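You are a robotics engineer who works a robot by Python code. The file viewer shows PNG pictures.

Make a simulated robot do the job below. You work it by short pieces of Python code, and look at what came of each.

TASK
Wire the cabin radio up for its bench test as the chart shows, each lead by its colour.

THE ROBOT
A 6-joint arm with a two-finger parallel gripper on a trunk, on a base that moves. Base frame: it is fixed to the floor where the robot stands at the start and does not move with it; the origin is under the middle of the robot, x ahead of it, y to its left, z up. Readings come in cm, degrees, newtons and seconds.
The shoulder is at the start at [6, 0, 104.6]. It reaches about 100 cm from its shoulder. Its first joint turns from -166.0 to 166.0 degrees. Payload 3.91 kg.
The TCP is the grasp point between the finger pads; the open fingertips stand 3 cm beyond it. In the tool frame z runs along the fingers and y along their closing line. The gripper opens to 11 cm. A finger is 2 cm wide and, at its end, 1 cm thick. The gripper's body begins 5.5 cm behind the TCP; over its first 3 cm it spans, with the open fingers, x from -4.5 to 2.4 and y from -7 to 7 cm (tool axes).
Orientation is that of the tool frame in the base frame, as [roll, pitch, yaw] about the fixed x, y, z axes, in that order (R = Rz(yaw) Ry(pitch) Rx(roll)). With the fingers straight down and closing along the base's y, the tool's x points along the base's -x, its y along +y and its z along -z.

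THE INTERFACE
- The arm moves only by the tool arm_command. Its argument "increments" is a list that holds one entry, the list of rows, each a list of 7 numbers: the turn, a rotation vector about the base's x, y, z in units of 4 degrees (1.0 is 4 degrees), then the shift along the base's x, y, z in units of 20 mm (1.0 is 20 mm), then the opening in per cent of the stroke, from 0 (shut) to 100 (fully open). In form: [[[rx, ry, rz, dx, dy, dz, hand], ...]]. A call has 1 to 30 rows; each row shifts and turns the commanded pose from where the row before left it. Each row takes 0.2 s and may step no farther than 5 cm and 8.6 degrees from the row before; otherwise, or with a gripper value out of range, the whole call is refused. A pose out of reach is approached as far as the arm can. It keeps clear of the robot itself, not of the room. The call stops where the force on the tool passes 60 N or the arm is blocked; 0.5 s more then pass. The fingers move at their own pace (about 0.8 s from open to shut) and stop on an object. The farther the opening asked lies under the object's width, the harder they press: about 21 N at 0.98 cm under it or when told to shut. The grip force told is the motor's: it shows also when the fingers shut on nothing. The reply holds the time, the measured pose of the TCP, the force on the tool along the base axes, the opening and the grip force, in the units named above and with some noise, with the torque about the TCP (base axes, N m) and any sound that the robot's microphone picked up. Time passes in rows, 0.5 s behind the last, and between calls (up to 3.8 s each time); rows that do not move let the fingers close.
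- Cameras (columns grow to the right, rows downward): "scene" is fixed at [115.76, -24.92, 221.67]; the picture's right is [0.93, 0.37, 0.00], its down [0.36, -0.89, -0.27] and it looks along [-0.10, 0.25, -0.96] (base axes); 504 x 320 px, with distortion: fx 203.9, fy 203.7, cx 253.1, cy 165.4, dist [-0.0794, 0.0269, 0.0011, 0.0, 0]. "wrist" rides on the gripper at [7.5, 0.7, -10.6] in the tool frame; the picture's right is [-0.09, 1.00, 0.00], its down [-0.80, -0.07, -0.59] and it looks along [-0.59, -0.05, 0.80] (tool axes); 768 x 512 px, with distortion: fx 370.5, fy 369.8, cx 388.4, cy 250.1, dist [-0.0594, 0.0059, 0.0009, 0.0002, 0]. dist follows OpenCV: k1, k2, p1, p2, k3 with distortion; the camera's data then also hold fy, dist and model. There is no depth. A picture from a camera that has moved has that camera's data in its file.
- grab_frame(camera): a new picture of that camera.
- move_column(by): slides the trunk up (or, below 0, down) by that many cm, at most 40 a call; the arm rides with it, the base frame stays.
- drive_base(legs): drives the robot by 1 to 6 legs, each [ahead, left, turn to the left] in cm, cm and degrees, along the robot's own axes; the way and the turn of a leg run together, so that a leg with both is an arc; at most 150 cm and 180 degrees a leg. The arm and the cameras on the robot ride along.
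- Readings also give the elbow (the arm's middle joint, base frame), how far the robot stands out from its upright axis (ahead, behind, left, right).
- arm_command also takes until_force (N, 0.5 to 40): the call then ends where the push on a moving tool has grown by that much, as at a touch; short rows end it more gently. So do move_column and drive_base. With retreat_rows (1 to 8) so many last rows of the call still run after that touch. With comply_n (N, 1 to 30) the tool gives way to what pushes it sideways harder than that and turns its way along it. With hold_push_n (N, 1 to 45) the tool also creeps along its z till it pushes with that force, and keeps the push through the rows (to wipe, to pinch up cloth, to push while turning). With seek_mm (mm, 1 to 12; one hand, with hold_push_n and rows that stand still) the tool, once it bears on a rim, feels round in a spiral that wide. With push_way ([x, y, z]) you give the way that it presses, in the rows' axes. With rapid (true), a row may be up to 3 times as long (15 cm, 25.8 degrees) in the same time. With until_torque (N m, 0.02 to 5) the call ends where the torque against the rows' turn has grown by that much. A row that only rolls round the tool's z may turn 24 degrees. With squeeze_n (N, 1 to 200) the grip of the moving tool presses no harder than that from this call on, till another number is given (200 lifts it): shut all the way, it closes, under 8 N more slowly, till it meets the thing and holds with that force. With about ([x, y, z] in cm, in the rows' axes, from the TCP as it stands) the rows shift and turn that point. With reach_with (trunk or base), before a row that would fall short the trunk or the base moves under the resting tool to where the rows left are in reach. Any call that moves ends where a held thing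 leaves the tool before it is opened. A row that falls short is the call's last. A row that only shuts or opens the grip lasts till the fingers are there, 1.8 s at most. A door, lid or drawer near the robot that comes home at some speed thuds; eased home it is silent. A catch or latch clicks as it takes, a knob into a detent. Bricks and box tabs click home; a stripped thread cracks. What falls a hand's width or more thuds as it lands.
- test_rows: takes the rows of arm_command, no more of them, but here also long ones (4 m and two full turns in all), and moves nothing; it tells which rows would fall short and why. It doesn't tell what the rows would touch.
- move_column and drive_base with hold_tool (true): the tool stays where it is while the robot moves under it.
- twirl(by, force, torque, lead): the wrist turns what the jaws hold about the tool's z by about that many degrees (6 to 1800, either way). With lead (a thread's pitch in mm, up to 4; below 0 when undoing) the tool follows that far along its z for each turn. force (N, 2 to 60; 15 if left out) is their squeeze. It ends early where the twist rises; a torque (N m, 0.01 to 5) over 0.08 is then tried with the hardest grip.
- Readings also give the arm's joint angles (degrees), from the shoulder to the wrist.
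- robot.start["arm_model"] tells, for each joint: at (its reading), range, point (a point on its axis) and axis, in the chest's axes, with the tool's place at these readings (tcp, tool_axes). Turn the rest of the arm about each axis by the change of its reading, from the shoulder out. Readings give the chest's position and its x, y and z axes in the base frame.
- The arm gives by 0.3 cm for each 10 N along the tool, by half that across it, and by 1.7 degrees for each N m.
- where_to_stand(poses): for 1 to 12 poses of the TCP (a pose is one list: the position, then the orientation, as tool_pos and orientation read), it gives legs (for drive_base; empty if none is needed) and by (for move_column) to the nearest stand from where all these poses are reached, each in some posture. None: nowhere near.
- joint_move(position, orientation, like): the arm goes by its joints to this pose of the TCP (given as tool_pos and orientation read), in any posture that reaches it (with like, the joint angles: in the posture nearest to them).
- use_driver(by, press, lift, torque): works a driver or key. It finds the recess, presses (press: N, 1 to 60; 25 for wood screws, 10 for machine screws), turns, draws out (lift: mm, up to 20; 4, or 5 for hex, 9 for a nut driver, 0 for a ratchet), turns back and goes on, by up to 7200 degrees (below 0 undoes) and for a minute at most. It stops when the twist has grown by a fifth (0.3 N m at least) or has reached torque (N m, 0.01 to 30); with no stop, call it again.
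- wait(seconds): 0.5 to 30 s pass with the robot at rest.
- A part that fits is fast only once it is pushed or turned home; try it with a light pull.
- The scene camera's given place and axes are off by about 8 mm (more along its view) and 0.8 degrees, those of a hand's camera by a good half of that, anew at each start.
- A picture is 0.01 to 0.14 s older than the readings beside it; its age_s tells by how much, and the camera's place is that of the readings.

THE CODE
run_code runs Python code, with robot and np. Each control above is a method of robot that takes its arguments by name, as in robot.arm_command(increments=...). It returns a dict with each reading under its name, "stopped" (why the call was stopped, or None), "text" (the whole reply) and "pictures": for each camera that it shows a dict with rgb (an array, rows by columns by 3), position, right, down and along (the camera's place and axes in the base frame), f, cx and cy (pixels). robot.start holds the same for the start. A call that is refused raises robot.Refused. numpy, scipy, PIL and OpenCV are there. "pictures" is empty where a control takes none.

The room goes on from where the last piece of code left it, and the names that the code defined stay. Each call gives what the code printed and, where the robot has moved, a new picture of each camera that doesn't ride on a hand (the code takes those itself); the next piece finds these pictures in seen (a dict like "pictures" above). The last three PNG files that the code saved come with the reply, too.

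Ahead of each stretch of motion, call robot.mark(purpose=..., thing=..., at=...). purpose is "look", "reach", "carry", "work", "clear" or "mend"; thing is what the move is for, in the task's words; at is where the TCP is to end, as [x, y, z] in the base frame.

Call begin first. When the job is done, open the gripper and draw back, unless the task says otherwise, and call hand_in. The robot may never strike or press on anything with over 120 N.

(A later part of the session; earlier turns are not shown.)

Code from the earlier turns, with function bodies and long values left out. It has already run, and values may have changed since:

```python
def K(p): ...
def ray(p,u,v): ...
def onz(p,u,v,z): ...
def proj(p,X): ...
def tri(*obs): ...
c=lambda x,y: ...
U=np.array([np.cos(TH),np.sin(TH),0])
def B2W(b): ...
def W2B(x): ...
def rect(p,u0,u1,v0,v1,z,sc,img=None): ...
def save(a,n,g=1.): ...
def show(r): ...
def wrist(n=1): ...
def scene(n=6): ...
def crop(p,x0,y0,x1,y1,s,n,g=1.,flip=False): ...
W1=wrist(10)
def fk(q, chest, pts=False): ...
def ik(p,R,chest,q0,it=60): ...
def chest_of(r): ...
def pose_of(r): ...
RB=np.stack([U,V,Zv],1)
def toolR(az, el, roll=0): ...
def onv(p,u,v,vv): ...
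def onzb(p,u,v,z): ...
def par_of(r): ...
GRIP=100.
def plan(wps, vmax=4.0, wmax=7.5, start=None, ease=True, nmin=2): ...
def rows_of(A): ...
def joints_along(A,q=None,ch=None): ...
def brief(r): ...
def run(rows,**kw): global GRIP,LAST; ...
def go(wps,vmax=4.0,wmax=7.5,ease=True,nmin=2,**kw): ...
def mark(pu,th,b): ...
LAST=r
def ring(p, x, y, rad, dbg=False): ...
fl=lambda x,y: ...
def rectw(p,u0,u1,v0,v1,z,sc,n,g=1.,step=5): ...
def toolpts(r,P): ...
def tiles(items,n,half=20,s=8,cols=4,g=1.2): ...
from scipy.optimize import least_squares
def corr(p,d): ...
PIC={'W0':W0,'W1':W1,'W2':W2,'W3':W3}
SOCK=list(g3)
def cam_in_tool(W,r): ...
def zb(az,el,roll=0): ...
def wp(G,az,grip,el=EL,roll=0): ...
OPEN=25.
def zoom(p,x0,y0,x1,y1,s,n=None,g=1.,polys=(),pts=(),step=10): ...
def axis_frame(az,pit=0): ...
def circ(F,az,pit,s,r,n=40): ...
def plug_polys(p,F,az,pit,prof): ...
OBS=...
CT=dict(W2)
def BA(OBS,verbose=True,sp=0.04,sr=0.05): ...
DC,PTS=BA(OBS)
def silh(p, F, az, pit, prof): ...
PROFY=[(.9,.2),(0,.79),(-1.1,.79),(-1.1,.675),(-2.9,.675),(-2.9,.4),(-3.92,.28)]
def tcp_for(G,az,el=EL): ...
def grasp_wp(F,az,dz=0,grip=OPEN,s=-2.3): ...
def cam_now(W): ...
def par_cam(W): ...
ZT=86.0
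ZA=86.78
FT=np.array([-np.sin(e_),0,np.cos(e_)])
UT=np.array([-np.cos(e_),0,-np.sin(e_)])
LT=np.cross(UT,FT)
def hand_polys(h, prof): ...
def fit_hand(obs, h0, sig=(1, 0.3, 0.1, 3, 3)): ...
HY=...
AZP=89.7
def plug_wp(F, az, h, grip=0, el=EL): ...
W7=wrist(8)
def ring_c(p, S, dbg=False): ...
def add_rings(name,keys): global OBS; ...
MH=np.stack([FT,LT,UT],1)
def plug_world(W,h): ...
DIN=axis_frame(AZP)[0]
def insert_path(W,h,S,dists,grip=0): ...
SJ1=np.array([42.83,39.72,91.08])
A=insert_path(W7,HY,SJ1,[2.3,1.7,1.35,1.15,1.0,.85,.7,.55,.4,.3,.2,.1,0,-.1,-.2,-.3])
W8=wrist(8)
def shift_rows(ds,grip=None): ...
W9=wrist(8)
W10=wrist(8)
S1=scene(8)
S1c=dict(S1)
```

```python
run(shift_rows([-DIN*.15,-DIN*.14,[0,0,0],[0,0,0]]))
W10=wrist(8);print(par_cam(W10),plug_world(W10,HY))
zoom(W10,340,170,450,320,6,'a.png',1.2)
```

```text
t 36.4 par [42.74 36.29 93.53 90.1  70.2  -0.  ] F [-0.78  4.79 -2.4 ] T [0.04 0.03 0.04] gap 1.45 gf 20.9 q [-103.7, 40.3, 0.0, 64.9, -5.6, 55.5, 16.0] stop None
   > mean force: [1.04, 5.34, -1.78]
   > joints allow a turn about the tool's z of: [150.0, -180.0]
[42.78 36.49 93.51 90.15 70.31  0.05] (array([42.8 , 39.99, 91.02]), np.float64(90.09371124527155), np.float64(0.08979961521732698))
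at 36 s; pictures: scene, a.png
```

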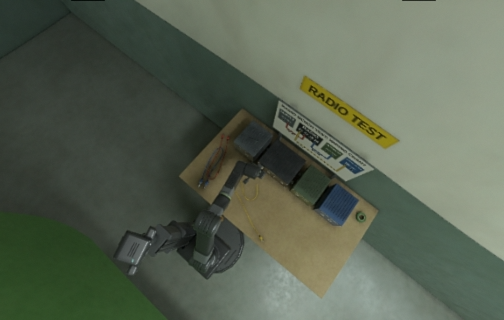

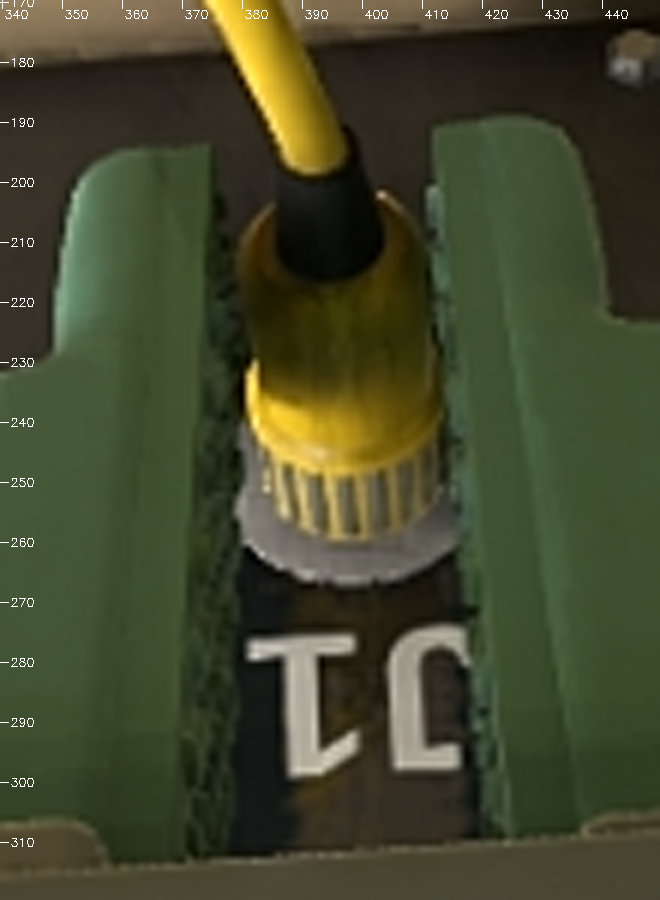

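```python
def release(thing):
    mark('clear',thing,par_of(LAST)+[0,-1,4,0,0,0])
    run(shift_rows([DIN*.1,[0,0,0]],grip=OPEN))
release('yellow lead at RADIO J1')
Fy1=np.array([72.5,3.35,ZA]);pre=grasp_wp(Fy1,-24,4.5)
c0=par_of(LAST)
A=plan([[c0[0],c0[1]-1.3,c0[2]+3.6,90,70,0,OPEN],[48,27,101,72,70,0,OPEN],[63,11,99,10,70,0,OPEN],pre],vmax=3.6,wmax=7.5);print(len(A))
mark('reach','yellow lead, second plug',grasp_wp(Fy1,-24))
run(rows_of(A))
W11=wrist(8);R11=LAST;print(par_cam(W11),np.array(pre));C=corr(W11,DC)
zoom(C,330,100,450,225,8,'a.png',1.0,plug_polys(C,Fy1,-24,0,PROFY))
```

```text
t 37.4 par [42.78 36.18 93.73 90.07 70.2  -0.09] F [ 0.42  0.34 -0.9 ] T [-0.01  0.02 -0.01] gap 2.76 gf 0.1 q [-103.7, 40.2, 0.0, 64.9, -5.6, 55.7, 16.1] stop None
   > joints allow a turn about the tool's z of: [150.0, -180.0]
20
t 41.7 par [ 69.71   4.65  93.69 -24.16  70.     0.38] F [-0.17 -0.47  0.  ] T [-0.03 -0.01 -0.01] gap 2.76 gf 0.2 q [-79.1, 16.8, 0.0, 103.2, -21.5, 66.0, 113.3] stop None
   > joints allow a turn about the tool's z of: [60.0, -280.0]
[ 69.66   4.81  93.66 -24.26  70.14   0.46] [ 69.6    4.64  93.7  -24.    70.     0.    25.  ]
at 42 s; pictures: scene, a.png
```

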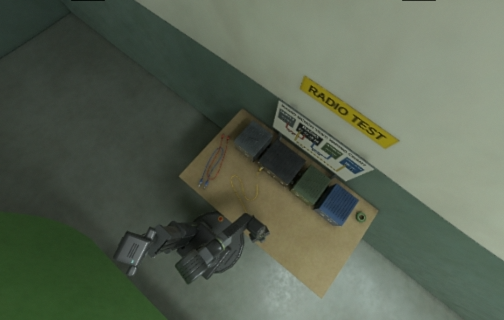

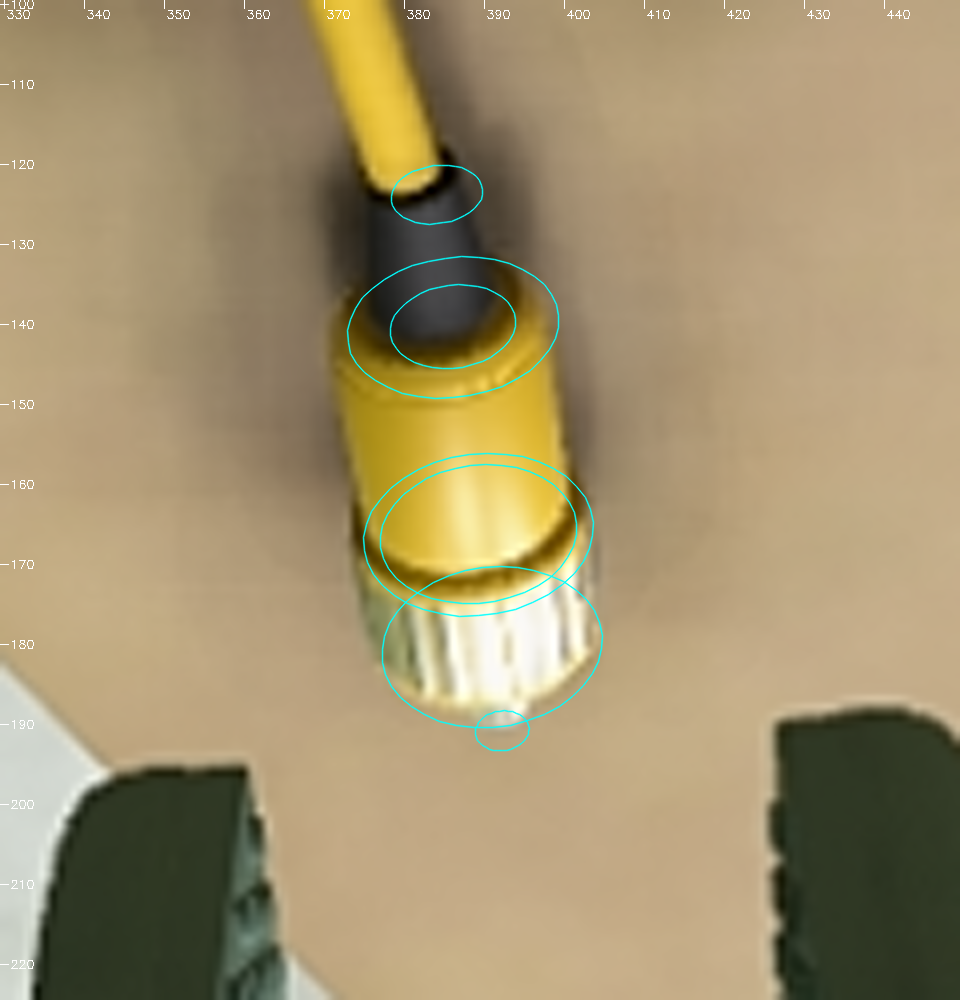

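```python
def fit_table(C,obs,F0,az0,z=None):
    z=ZA if z is None else z
    def res(x):
        o=[]
        for s,r,P in obs:
            cpts=proj(C,B2W(circ([x[0],x[1],z],x[2],0,s,max(r,1e-6),360)))
            for q in P:
                if r==0:o+=list((cpts[0]-q)/.5)
                else:
                    i=np.linalg.norm(cpts-q,axis=1).argmin();t=cpts[(i+1)%359]-cpts[i-1];n=np.array([t[1],-t[0]]);n/=np.linalg.norm(n);o.append((q-cpts[i])@n/.5)
        return np.array(o)
    s=least_squares(res,[F0[0],F0[1],az0]);print('table fit',s.x,'cost %.1f'%s.cost);return np.array([s.x[0],s.x[1],z]),s.x[2]
def pick(W,F,az,s=-2.3):
    cur=np.r_[par_cam(W),GRIP];g=np.array(grasp_wp(F,az,0,GRIP,s));h=cur[2]-g[2]
    A=[cur]
    for k,dz in enumerate([h*.8,h*.55,h*.33,.75,.4,.22,.1,.03,-.03]):
        a=g.copy();a[2]+=dz;w=[.55,.1,0][min(k,2)];a[[0,1,3,4,5]]+=w*(cur-g)[[0,1,3,4,5]];A.append(a)
    rows=rows_of(np.array(A))+[[0,0,0,0,0,0.02,0]]
    return run(rows,until_force=2.5,retreat_rows=1)
Fy1,az=fit_table(C,[(0,.79,[(388,188.3),(379,184),(401,183)]),(-1.1,.79,[(386.5,173.7),(373.6,165),(402.3,162)]),(-3.92,0,[(380.6,120.6)])],Fy1,-24)
pick(W11,Fy1,az)
W12=wrist(8);print(par_cam(W12))
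zoom(W12,340,160,450,280,9,'a.png',1.2,hand_polys(HY,PROFY))
```

```text
table fit [ 72.3    3.42 -22.03] cost 0.7
t 45.1 par [ 69.34   4.52  89.21 -21.97  69.9   -0.19] F [0.13 0.57 0.1 ] T [-0.01  0.01 -0.01] gap 1.46 gf 21.3 q [-79.4, 20.5, 0.0, 107.7, -23.3, 58.4, 114.8] stop stopped in row 10: the force on the tool changed by as much as was asked; the commanded pose now lies on the row's line, as far along as the tool got
   > joints allow a turn about the tool's z of: [50.0, -280.0]
   > stopped in row 10: the force on the tool changed by as much as was asked; the commanded pose now lies on the row's line, as far along as the tool got
[ 69.37   4.64  89.08 -21.88  69.92  -0.31]
at 45 s; pictures: scene, a.png
```

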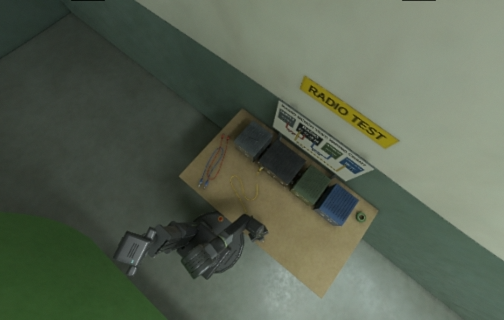

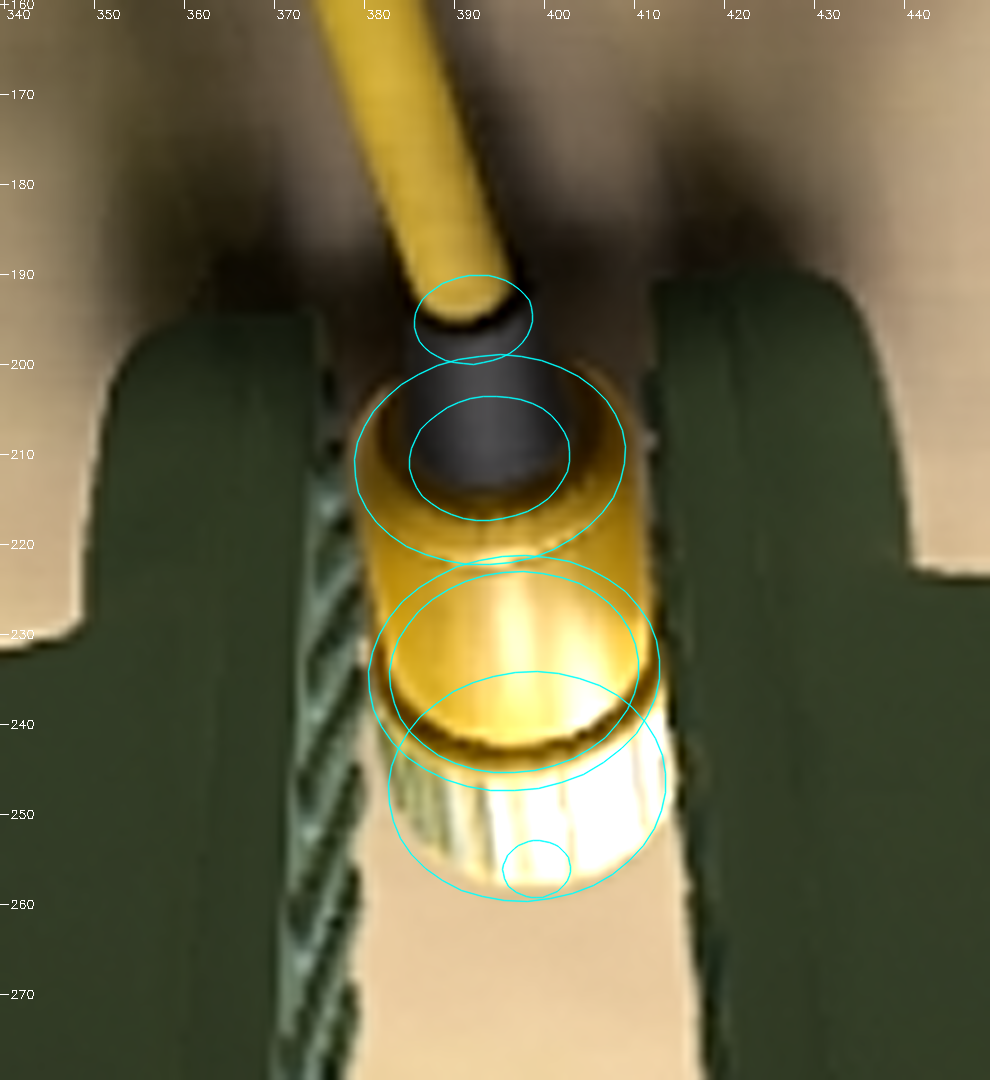

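```python
PIC['W10']=W10;PIC['W8']=W8
add_rings('W10',['14V','28V','J2','J3','J4'])
add_rings('W8',['14V','28V','J2','J3','J4'])
DCn,PTS=BA(OBS,sp=0.1,sr=0.12)
print(plug_world(W10,HY))
HY1=fit_hand([(0,.79,[(398,258),(388,255),(408,254.5)]),(-1.1,.79,[(396,244.8),(381.5,235),(412,234.5)]),(-3.92,0,[(391.7,191)])],np.array([3.3,0,-2.42,0,0]),sig=(1,.3,.06,3,1.5))
```

```text
14V [760.5  221.43] [24.2  39.86 91.15] [0.7 1.2] 0.01
28V [656.92 228.48] [29.73 39.83 91.16] [0.69 1.2 ] 0.007
J2 [291.59 253.81] [48.27 39.72 91.17] [0.69 1.21] 0.006
J3 [190.02 261.07] [53.78 39.69 91.17] [0.7  1.21] 0.007
J4 [ 96.17 267.75] [59.29 39.65 91.17] [0.7  1.21] 0.008
14V [752.85 227.53] [24.12 39.86 90.97] [0.7  1.21] 0.011
28V [651.51 234.47] [29.69 39.83 90.99] [0.7  1.21] 0.009
J2 [294.82 259.6 ] [48.35 39.72 91.06] [0.69 1.21] 0.006
J3 [195.53 266.64] [53.86 39.69 91.09] [0.69 1.21] 0.008
J4 [103.47 273.29] [59.36 39.65 91.11] [0.69 1.21] 0.006
cost 6.5 d [-0.25 -0.23 -1.71 -0.06 -0.11  0.13] sd [0.04 0.07 0.09 0.16 0.11 0.07] panel [39.65 -0.28 91.08] [0.09 0.   0.12] finger [0.97 2.95 0.09]
14V[24.29 39.82 91.08] 28V[29.8  39.79 91.08] COM[77.38 39.56 91.08] CREW[71.85 39.59 91.08] IN[91.96 39.49 91.08] J1[42.8  39.73 91.08] J2[48.3  39.7  91.08] J3[53.81 39.68 91.08] J4[59.31 39.65 91.08] OUT[97.49 39.46 91.08] bolt[ 120.99 -122.24    2.02] i_bl[67.57 39.61 86.67] i_tl[67.53 39.53 96.98] pc1[ 128.8  -116.86    1.71] pc2[ 112.96 -116.14    2.1 ] r_br[62.24 39.64 86.7 ] r_tr[62.22 39.64 96.94] s_tl[19.46 39.8  97.97] tc[ 1.81  0.17 86.14] tcb[ 1.77  0.18 82.37] y1t[68.81  4.9  86.88] y2t[70.25  8.6  86.99]
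[]
(array([42.8 , 39.99, 91.02]), np.float64(90.09371124527155), np.float64(0.08979961521732698))
hand [ 3.28 -0.   -2.43  0.39  1.18] cost 2.4
at 45 s; pictures: none, as the robot has not moved
```

```python
DC=DCn;CTc=corr(CT,DC);SK={k:PTS[k].copy() for k in SOCK}
PROFY=[(s*.985,r*.985) for s,r in PROFY]
H0=np.array([3.2,0,-2.32,0,0]);SIG=(1,.3,.03,1.5,1.0)
print('first',fit_hand([(0,.778,[(397.8,259.8),(388,257),(408,256),(383,251)]),(-1.083,.778,[(396,247),(381.5,237),(412,237)]),(-3.86,0,[(392,194.5)])],H0,SIG))
HY1=fit_hand([(0,.778,[(398,258),(388,255),(408,254.5)]),(-1.083,.778,[(396,244.8),(381.5,235),(412,234.5)]),(-3.86,0,[(391.7,191)])],H0,SIG)
HY1[3:]=[0,.4]
AZP=89.72;DIN=axis_frame(AZP)[0]
tgt=plug_wp(SK['IN']-3.0*DIN,AZP,HY1)
A=plan([[70.5,5,94.5,-14,70,0,0],[80,10,98,25,70,0,0],[90,23,96.5,75,70,0,0],tgt],vmax=3.2,wmax=7);print(len(A));print(joints_along(A)[::4],joints_along(np.array([tgt,plug_wp(SK['IN']+DIN,AZP,HY1)])))
mark('carry','yellow lead to AERIAL METER IN',tgt)
run(rows_of(A))
W13=wrist(8);R13=LAST;print(par_cam(W13),np.array(tgt));PIC['W13']=W13
save(W13['rgb'][::-1,::-1],'w.png')
zoom(W13,340,170,450,320,8,'a.png',1.2,hand_polys(HY1,PROFY))
add_rings('W13',['CREW','COM','IN','OUT']);print(plug_world(W13,HY1))
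```

```text
hand [ 3.24 -0.03 -2.32 -0.05  0.44] cost 2.1
first [ 3.24 -0.03 -2.32 -0.05  0.44]
hand [ 3.07  0.   -2.32  0.35  0.95] cost 2.7
21
[[-79.73  20.62 107.66 -23.23  58.38 115.18   0.  ]
 [-75.6   14.97 101.27 -22.42  62.24  90.82   0.  ]
 [-65.77  18.55  92.32 -16.51  55.39  50.9    0.  ]
 [-58.81  27.05  78.99  -3.61  54.23  10.17   0.  ]
 [-56.03  41.24  56.62   7.99  63.66 -23.78   0.  ]
 [-58.15  55.5   34.87  10.55  73.03 -33.11   0.  ]] [[-58.15  55.5   34.87  10.55  73.03 -33.11   0.  ]
 [-59.83  61.51  23.35   9.8   78.15 -30.41   0.01]]
t 50.1 par [91.71 33.53 93.41 89.67 70.5  -0.09] F [ 0.03 -0.41  0.8 ] T [-0.   -0.02 -0.03] gap 1.46 gf 21.2 q [-58.3, 55.1, 0.0, 35.4, 10.4, 72.9, -32.9] stop None
   > joints allow a turn about the tool's z of: [200.0, -140.0]
[91.74 33.54 93.32 89.63 70.63 -0.05] [91.93 33.44 93.42 89.72 70.4   0.    0.  ]
CREW [759.59 251.09] [71.59 39.59 91.18] [0.69 1.21] 0.012
COM [665.08 258.18] [77.11 39.56 91.18] [0.69 1.21] 0.01
IN [404.3  277.01] [91.64 39.49 91.19] [0.69 1.22] 0.009
OUT [307.42 283.73] [97.17 39.46 91.19] [0.69 1.22] 0.008
(array([91.76, 36.59, 90.96]), np.float64(89.63244691616794), np.float64(-0.2285301231210753))
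at 50 s; pictures: scene, w.png, a.png
```

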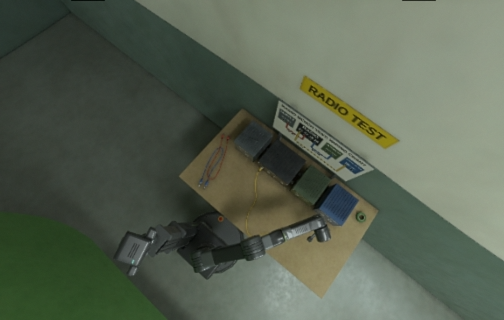

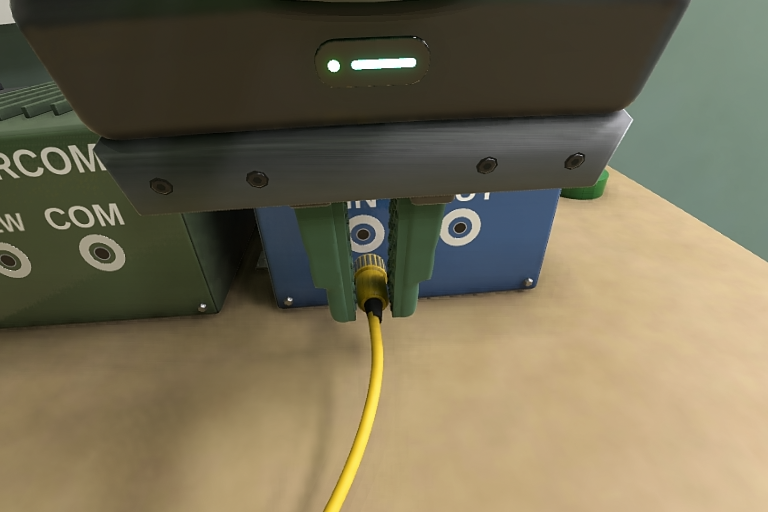

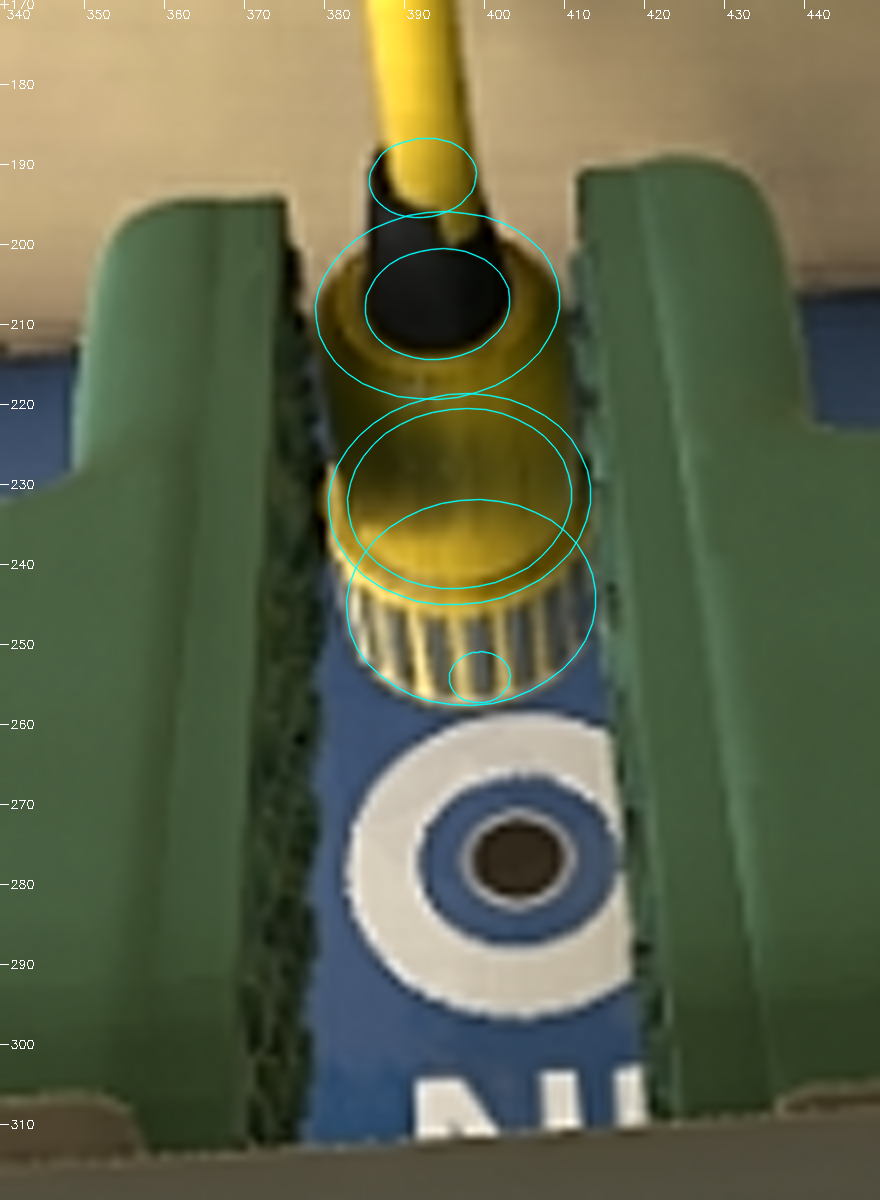

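```python
def insert(W,h,S,pin,thing,over=0.45,lim=16):
    F,az,pit=plug_world(W,h);S=np.array(S,float)
    d0=(S-F)@DIN
    ds=[d for d in (pin+2.4,pin+1.5,pin+.85) if d<d0-.3]+[pin+.4,pin+.15]+list(np.arange(pin-.05,.5,-.2 if pin<1.5 else -.3))+list(np.arange(.45,-over-.01,-.1))
    P=np.array([F]+[S-d*DIN for d in ds]);D=np.diff(P,axis=0)
    rows=shift_rows(D)
    # small turn about the collar, only where it matters
    if abs(az-AZP)>.7 or abs(pit)>.9:
        A=np.array([np.r_[par_cam(W),0]]+[plug_wp(x,AZP,h) for x in P[1:]]);rows=rows_of(A)
    mark('work',thing,plug_wp(S,AZP,h))
    return run(rows,until_force=lim)
insert(W13,HY1,[91.64,39.49,91.19],.9,'yellow lead into AERIAL METER IN')
W14=wrist(8);print(par_cam(W14),plug_world(W14,HY1))
zoom(W14,340,170,450,320,6,'a.png',1.2,hand_polys(HY1,PROFY[1:2]))
```

```text
t 53.6 par [91.7  36.4  93.77 89.63 71.4   0.09] F [ -2.16 -15.69   0.4 ] T [-0.31  0.06  0.05] gap 1.46 gf 21.0 q [-59.6, 59.8, 0.0, 25.9, 9.5, 78.2, -30.6] stop None
   > joints allow a turn about the tool's z of: [200.0, -140.0]
   > heard: snap
[91.73 36.27 93.7  89.73 71.49  0.14] (array([91.74, 39.28, 91.3 ]), np.float64(89.73367223450585), np.float64(-1.090355848573652))
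at 54 s; pictures: scene, a.png
```

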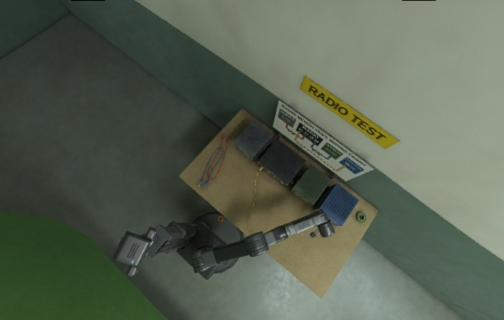

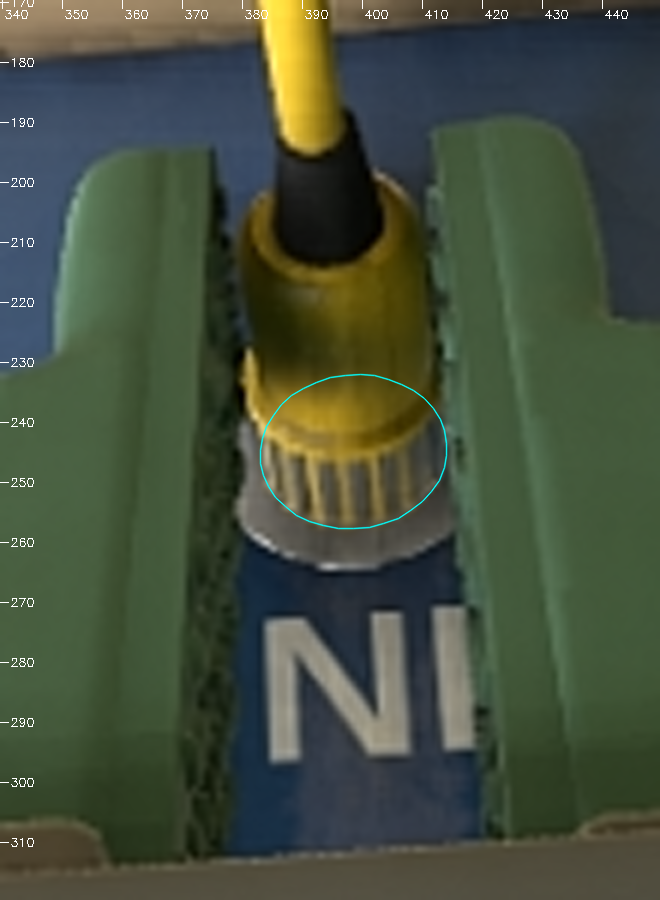

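```python
def tug():
    f=(RB.T@np.array(LAST['contact_force']))@DIN
    d=(3.5-f)/30
    return run(shift_rows([-DIN*d*.55,-DIN*d*.45,[0,0,0],[0,0,0]]))
tug()
W15=wrist(8);print(par_cam(W15))
zoom(W15,340,170,450,320,5,'a.png',1.2)
def onx(q,x):
    o,d=ray(CTc,*q);return o+d*(x-o[0])/d[0]
for q in [(140,215),(592,187),(95,150),(632,120),(100,136),(626,108),(60,80),(12,0),(690,0)]:
    print(q,[onx(fl(*q),x) for x in (1.5,2.4,3.5)])
C1=corr(W1,DC)
print('supply corner',onzb(C1,632,224.5,ZT),onv(C1,694,290,39.82))
rectw(C1,2,24,32,50,ZA,50,'b.png',1.4,1)
```

```text
t 54.5 par [91.68 36.37 93.72 89.53 70.5  -0.19] F [ 1.44  1.4  -0.1 ] T [ 0.03 -0.03 -0.04] gap 1.46 gf 21.0 q [-59.4, 58.8, 0.0, 28.0, 9.8, 76.2, -31.0] stop None
   > mean force: [1.24, 0.83, -0.01]
   > joints allow a turn about the tool's z of: [200.0, -140.0]
[91.72 36.21 93.56 89.61 70.69 -0.04]
(140, 215) [array([ 1.5 ,  6.15, -4.82]), array([ 2.4 ,  5.44, -5.69]), array([ 3.5 ,  4.58, -6.75])]
(592, 187) [array([ 1.5 , -6.22, -4.78]), array([ 2.4 , -5.38, -5.65]), array([ 3.5 , -4.35, -6.72])]
(95, 150) [array([ 1.5 ,  6.12, -6.9 ]), array([ 2.4 ,  5.42, -7.5 ]), array([ 3.5 ,  4.56, -8.24])]
(632, 120) [array([ 1.5 , -6.23, -6.92]), array([ 2.4 , -5.39, -7.52]), array([ 3.5 , -4.36, -8.26])]
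(100, 136) [array([ 1.5 ,  5.81, -7.23]), array([ 2.4 ,  5.15, -7.8 ]), array([ 3.5 ,  4.34, -8.49])]
(626, 108) [array([ 1.5 , -5.9 , -7.24]), array([ 2.4, -5.1, -7.8]), array([ 3.5 , -4.12, -8.49])]
(60, 80) [array([ 1.5 ,  5.87, -8.49]), array([ 2.4 ,  5.2 , -8.89]), array([ 3.5 ,  4.38, -9.39])]
(12, 0) [array([ 1.5 ,  5.81, -9.85]), array([  2.4 ,   5.14, -10.09]), array([  3.5 ,   4.33, -10.38])]
(690, 0) [array([ 1.5 , -6.01, -9.49]), array([ 2.4 , -5.2 , -9.77]), array([  3.5 ,  -4.2 , -10.12])]
supply corner [18.83 40.05 86.  ] [18.55 39.82 98.93]
at 55 s; pictures: scene, a.png, b.png
```

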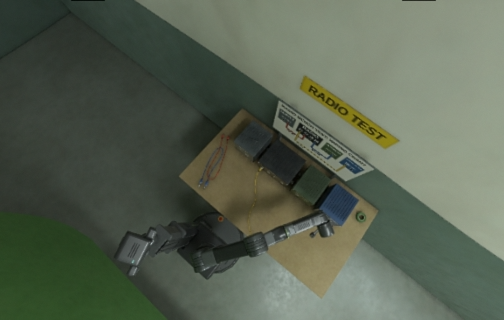

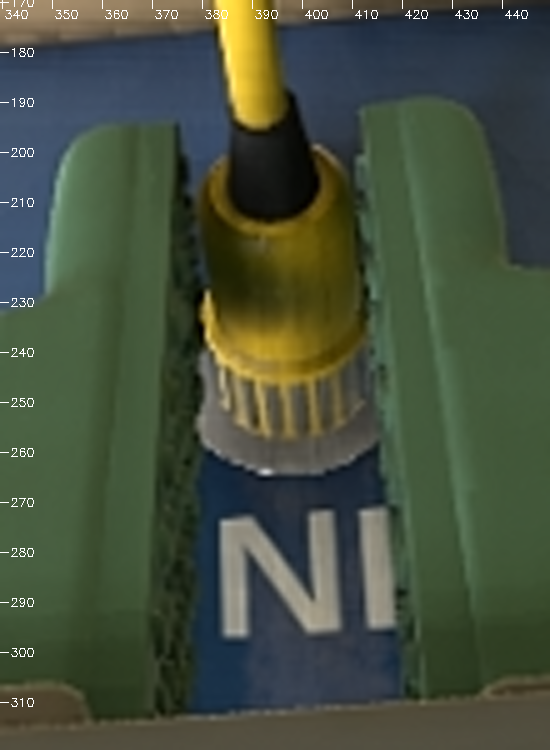

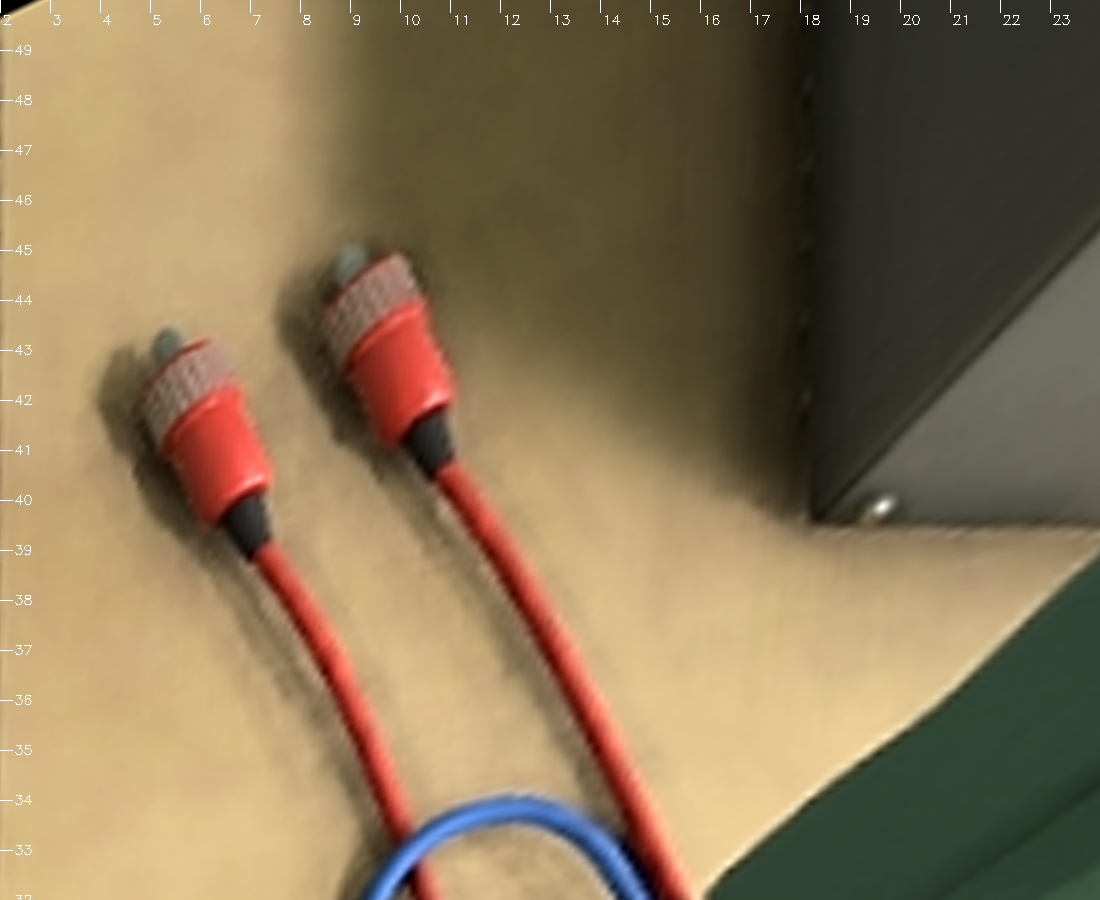

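```python
run(shift_rows([-DIN*.12,[0,0,0],[0,0,0]]))
Wt=wrist(8);zoom(Wt,340,170,450,320,4,'b.png',1.2)
BOX=[((18.7,39.8,0),(35.5,62,99.4)),((38.8,39.7,0),(63,62,98.4)),((66.8,39.55,0),(82.6,62,98.4)),((86,39.45,0),(104,62,100.4))]
def box_pts(x0,x1,y0,y1,z0,z1,st=.7):
    g=np.meshgrid(*[np.linspace(a,b,int((b-a)/st)+2) for a,b in((x0,x1),(y0,y1),(z0,z1))]);return np.stack([k.ravel() for k in g],1)
GP=np.vstack([box_pts(-4.5,2.4,-6,6,-8.5,-5.5),box_pts(-5,3.5,-6.3,6.3,-16,-8.5,1.2),box_pts(-1,1,-3.5,3.5,-5.5,3),box_pts(5,11,-3,3.5,-14,-9,1.5)])
def clear(A):
    out=[]
    for a in A:
        P=GP@(RB.T@toolR(*a[3:6])).T+a[:3]
        out.append(min(np.linalg.norm(np.maximum(np.maximum(np.array(lo)-P,P-np.array(hi)),0),axis=1).min() for lo,hi in BOX))
    return np.array(out)
Fr2=np.array([9.3,44.1,ZA]);pre=grasp_wp(Fr2,112,4.5)
c0=par_of(LAST)
A=plan([[c0[0],c0[1]-1.3,c0[2]+3.6,90,70,0,OPEN],[82,29,101,91,70,0,OPEN],[25,27,101,104,70,0,OPEN],[11.5,35,98,111,70,0,OPEN],pre],vmax=4.6,wmax=7.5);print(len(A))
print(clear(A),clear([np.array(grasp_wp(Fr2,112))]));print(joints_along(A)[::4],joints_along([np.array(grasp_wp(Fr2,112))],q=[-126,61,0,30,-2,59,5]))
```

```text
t 55.2 par [91.63 36.32 93.62 89.57 70.3  -0.09] F [2.3  3.98 0.1 ] T [ 0.13 -0.04 -0.04] gap 1.46 gf 20.7 q [-59.4, 58.7, 0.0, 28.1, 10.0, 76.0, -31.1] stop None
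   > mean force: [2.28, 3.71, 0.01]
   > joints allow a turn about the tool's z of: [200.0, -140.0]
25
[ 0.71  1.58  3.11  5.71  7.71  8.68  8.97  9.22  9.42  9.6   9.85  9.95
 10.02 10.06 10.08 10.07 10.14 10.09  9.82  8.34  6.1   4.95  3.45  1.56
  1.1 ] [0.82]
[[ -59.6    58.92   28.02    9.87   75.87  -30.88    0.  ]
 [ -61.94   41.99   47.7     9.88   72.74  -30.21    0.  ]
 [ -77.81   29.39   68.12    5.79   63.18  -17.17    0.  ]
 [ -97.59   25.02   75.58   -0.37   59.33    0.83    0.  ]
 [-116.55   28.6    71.52   -5.91   60.59   16.95    0.  ]
 [-128.06   43.22   50.46   -7.21   67.52   21.16    0.  ]
 [-125.68   64.24   20.24   -4.91   76.08   14.11    0.  ]] [[-125.67   65.06   25.75   -5.07   69.77   14.68    0.  ]]
at 55 s; pictures: scene, b.png
```

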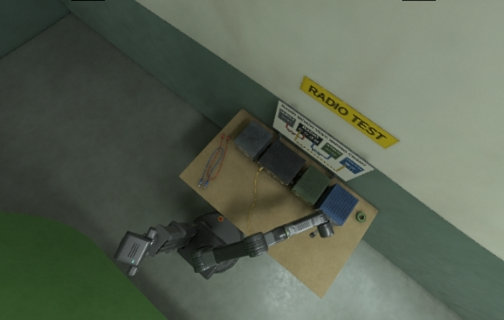

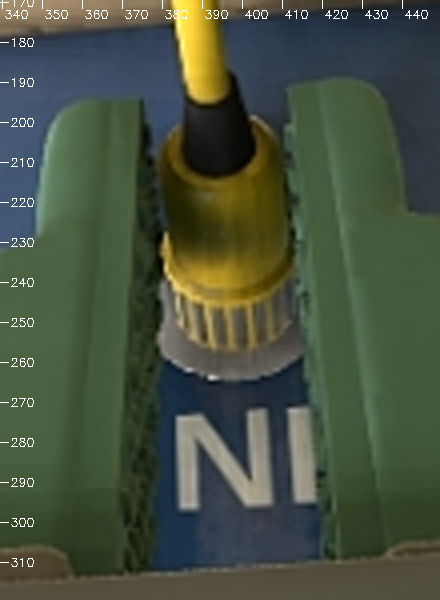

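```python
release('yellow lead at AERIAL METER IN')
c0=par_of(LAST)
A=plan([[c0[0],c0[1]-1.3,c0[2]+3.6,90,70,0,OPEN],[82,29,101,91,70,0,OPEN],[25,27,100.5,104,70,0,OPEN],[11.5,35,97,111,70,0,OPEN],pre],vmax=4.6,wmax=7.5)
rows=rows_of(A);print(robot.test_rows(increments=[rows])['text'])
mark('reach','red lead, first plug',grasp_wp(Fr2,112))
run(rows)
W16=wrist(8);print(par_cam(W16),np.array(pre));C=corr(W16,DC)
save(W16['rgb'][::-1,::-1],'w.png')
zoom(C,330,100,490,225,8,'a.png',1.0,plug_polys(C,Fr2,112.5,0,PROFY))
S1=scene(8);S1c=dict(S1);S1c['position']=S1['position']+1.9*U
rectw(S1c,0,120,-10,50,ZT,11,'r.png',1.4,10)
```

```text
t 56.2 par [91.67 36.15 93.74 89.6  70.4   0.  ] F [ 0.35 -0.1  -0.3 ] T [-0.01  0.02 -0.01] gap 2.77 gf 0.0 q [-59.4, 58.7, 0.0, 28.0, 10.0, 76.2, -31.1] stop None
   > joints allow a turn about the tool's z of: [200.0, -140.0]
every row is in reach
t 62.0 par [ 10.52  41.24  93.49 112.2   70.2   -0.28] F [0.33 0.94 0.3 ] T [ 0.01 -0.04  0.02] gap 2.77 gf 0.0 q [-125.5, 63.8, 0.0, 20.9, -4.8, 75.9, 13.7] stop None
   > joints allow a turn about the tool's z of: [150.0, -180.0]
[ 10.57  41.26  93.41 112.23  70.25  -0.2 ] [ 10.49  41.15  93.7  112.    70.     0.    25.  ]
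at 62 s; pictures: scene, w.png, a.png, r.png
```

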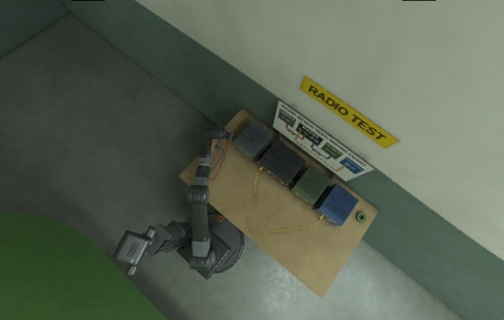

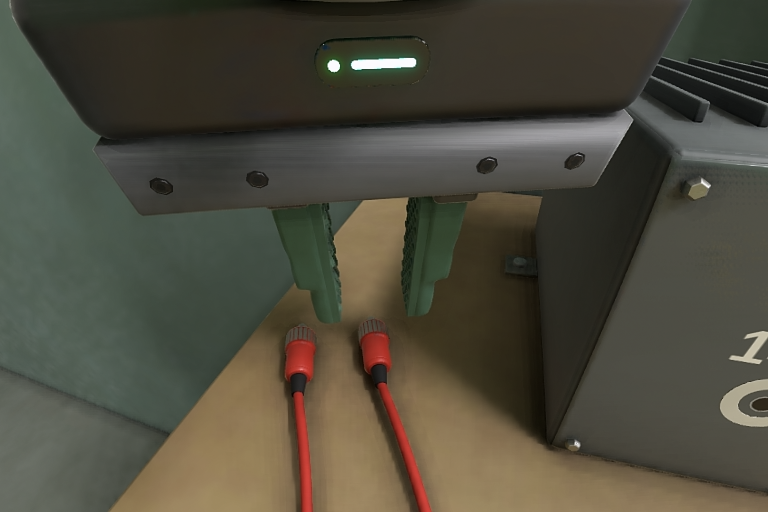

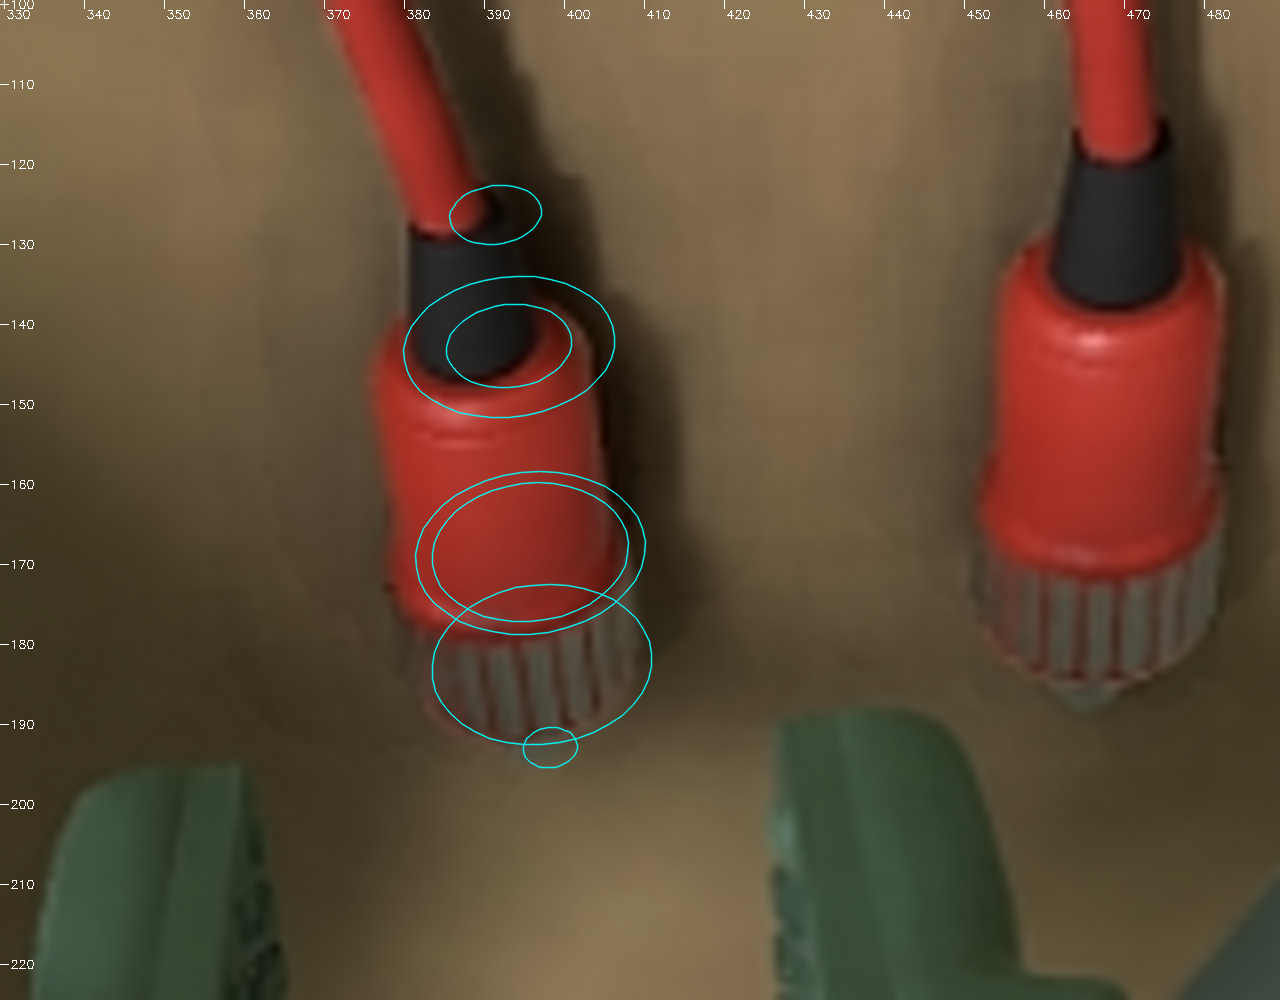

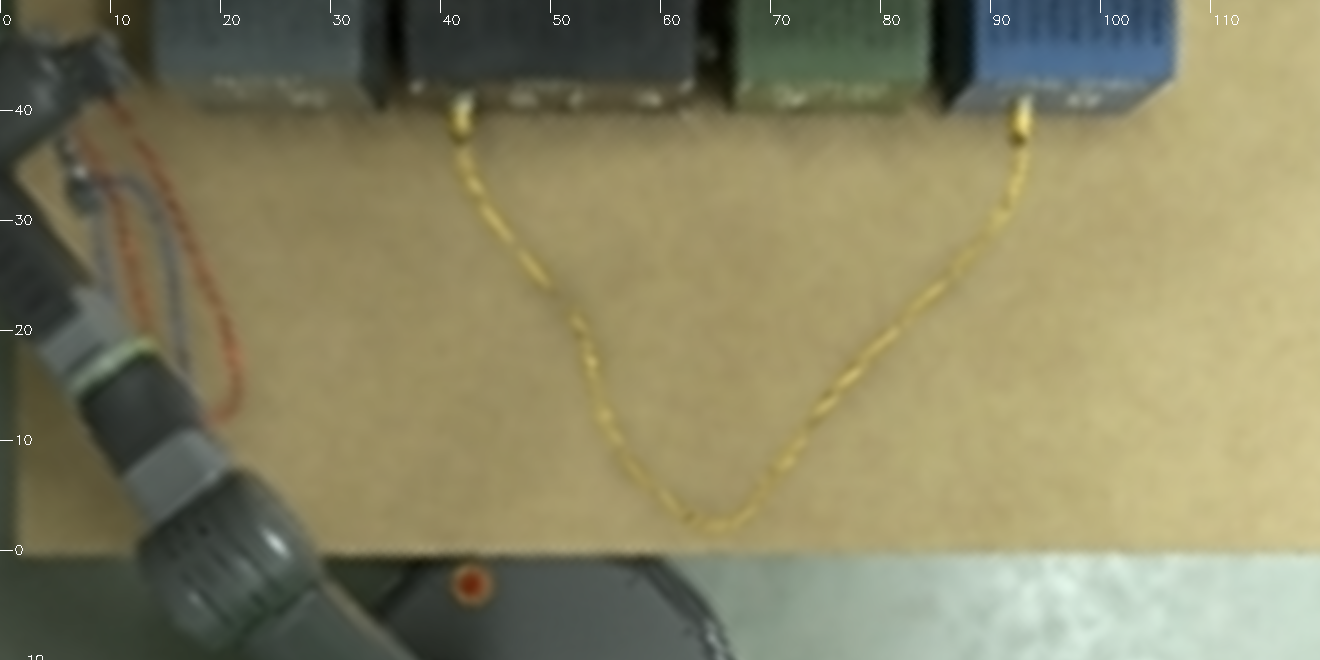

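```python
SF,SR,ST,RC=0,-1.083,-3.86,.778
Fr2,azr2=fit_table(C,[(SF,RC,[(394.5,193.2),(383,188)]),(SR,RC,[(391.5,179),(378,168)]),(ST,0,[(386.3,126)])],Fr2,112)
Fr1,azr1=fit_table(C,[(SF,RC,[(465,185.8),(455,181),(477,180.5)]),(SR,RC,[(466,171.8),(451.8,163),(482,160)]),(ST,0,[(469.5,116.5)])],[5.7,42.4],112)
print('corner',onzb(C,*fl(549,446),ZT),onv(C,*fl(672,160),39.82),clear([np.array(grasp_wp(Fr2,azr2))]))
pick(W16,Fr2,azr2)
W17=wrist(8);print(par_cam(W17))
zoom(W17,340,160,450,280,9,'a.png',1.6,hand_polys(HY1,PROFY))
```

```text
table fit [  9.45  44.13 113.98] cost 2.1
table fit [  5.81  42.5  114.24] cost 4.8
corner [18.8  40.01 86.  ] [18.78 39.82 98.66] [0.4]
t 65.2 par [ 10.81  41.12  89.45 113.93  70.    -0.19] F [-0.22  0.35  0.6 ] T [0.   0.02 0.02] gap 1.49 gf 21.3 q [-125.3, 64.0, 0.0, 26.8, -4.2, 69.4, 12.2] stop None
   > joints allow a turn about the tool's z of: [160.0, -180.0]
[ 10.61  41.03  89.33 113.97  70.15  -0.12]
at 65 s; pictures: scene, a.png
```

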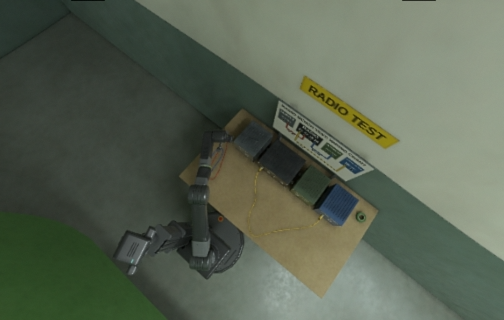

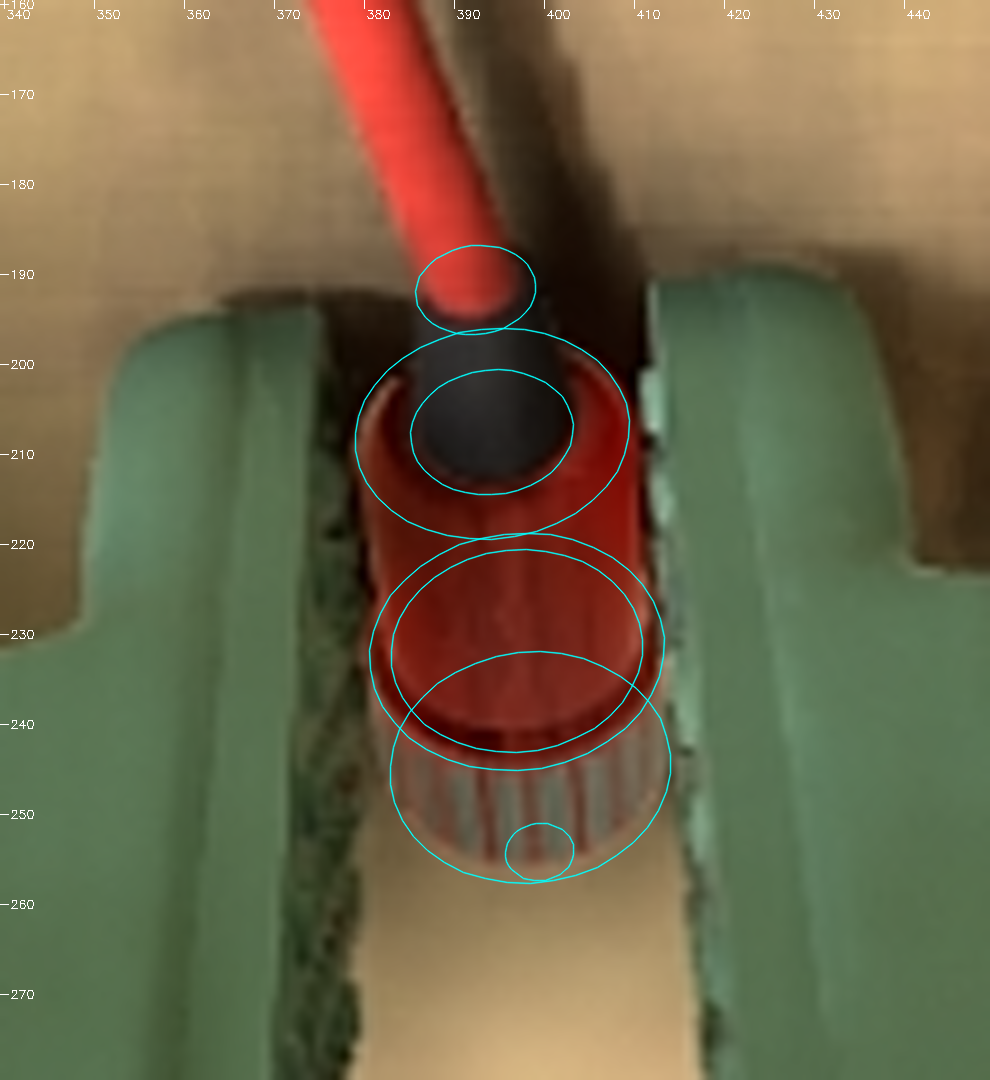

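```python
HR2=fit_hand([(SF,RC,[(397.5,256),(388,253),(408,252.3)]),(SR,RC,[(396,243.3),(381.5,233.5),(412,233)]),(ST,0,[(392,190.6)])],np.array([3.15,0,-2.44,0,0]),(.1,.3,.07,1.5,1))
HR2[3:]=[0,.2]
tgt=plug_wp(SK['J2']-3.0*DIN,AZP,HR2)
c0=par_of(LAST)
A=plan([[c0[0]+.3,c0[1]-2.2,c0[2]+3,112,70,0,0],[15,31,97.5,104,70,0,0],[30,28,99,96,70,0,0],[45.5,29.5,97,90,70,0,0],tgt],vmax=3.0,wmax=7);print(len(A),clear(A))
mark('carry','red lead to RADIO J2',tgt)
run(rows_of(A))
W18=wrist(8);print(par_cam(W18),np.array(tgt));PIC['W18']=W18
save(W18['rgb'][::-1,::-1],'w.png')
zoom(W18,340,170,450,320,8,'a.png',1.3,hand_polys(HR2,PROFY))
add_rings('W18',['28V','J2','J3','J4']);print(plug_world(W18,HR2))
def view_bench(n='r.png',u0=0,u1=120,sc=11):
    S1=scene(8);S1['position']=S1['position']+1.9*U;rectw(S1,u0,u1,-8,50,ZT,sc,n,1.5,10)
view_bench(u1=75,sc=16)
```

```text
hand [ 3.14 -0.   -2.48  0.16  0.01] cost 1.6
21 [0.43 0.68 1.27 1.63 2.97 4.85 6.24 7.36 8.15 8.74 9.17 9.44 9.51 9.42
 9.28 9.08 8.76 8.18 6.43 4.89 4.16]
t 69.6 par [48.24 33.53 93.48 89.97 69.9   0.47] F [-0.26 -0.19 -0.3 ] T [-0.04 -0.01 -0.01] gap 1.49 gf 20.9 q [-98.7, 36.2, 0.0, 71.5, -3.2, 52.3, 10.4] stop None
   > joints allow a turn about the tool's z of: [160.0, -180.0]
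[48.27 33.35 93.47 90.06 70.13  0.44] [48.27 33.57 93.57 89.72 70.2   0.    0.  ]
28V [722.86 250.88] [29.62 39.79 91.05] [0.69 1.21] 0.008
J2 [401.18 275.78] [48.29 39.7  91.08] [0.7  1.22] 0.008
J3 [305.93 282.82] [53.84 39.68 91.09] [0.7  1.22] 0.006
J4 [214.72 289.42] [59.4  39.65 91.1 ] [0.7  1.22] 0.009
(array([48.25, 36.48, 90.99]), np.float64(90.05965770617306), np.float64(0.06928541126133328))
at 70 s; pictures: scene, w.png, a.png, r.png
```

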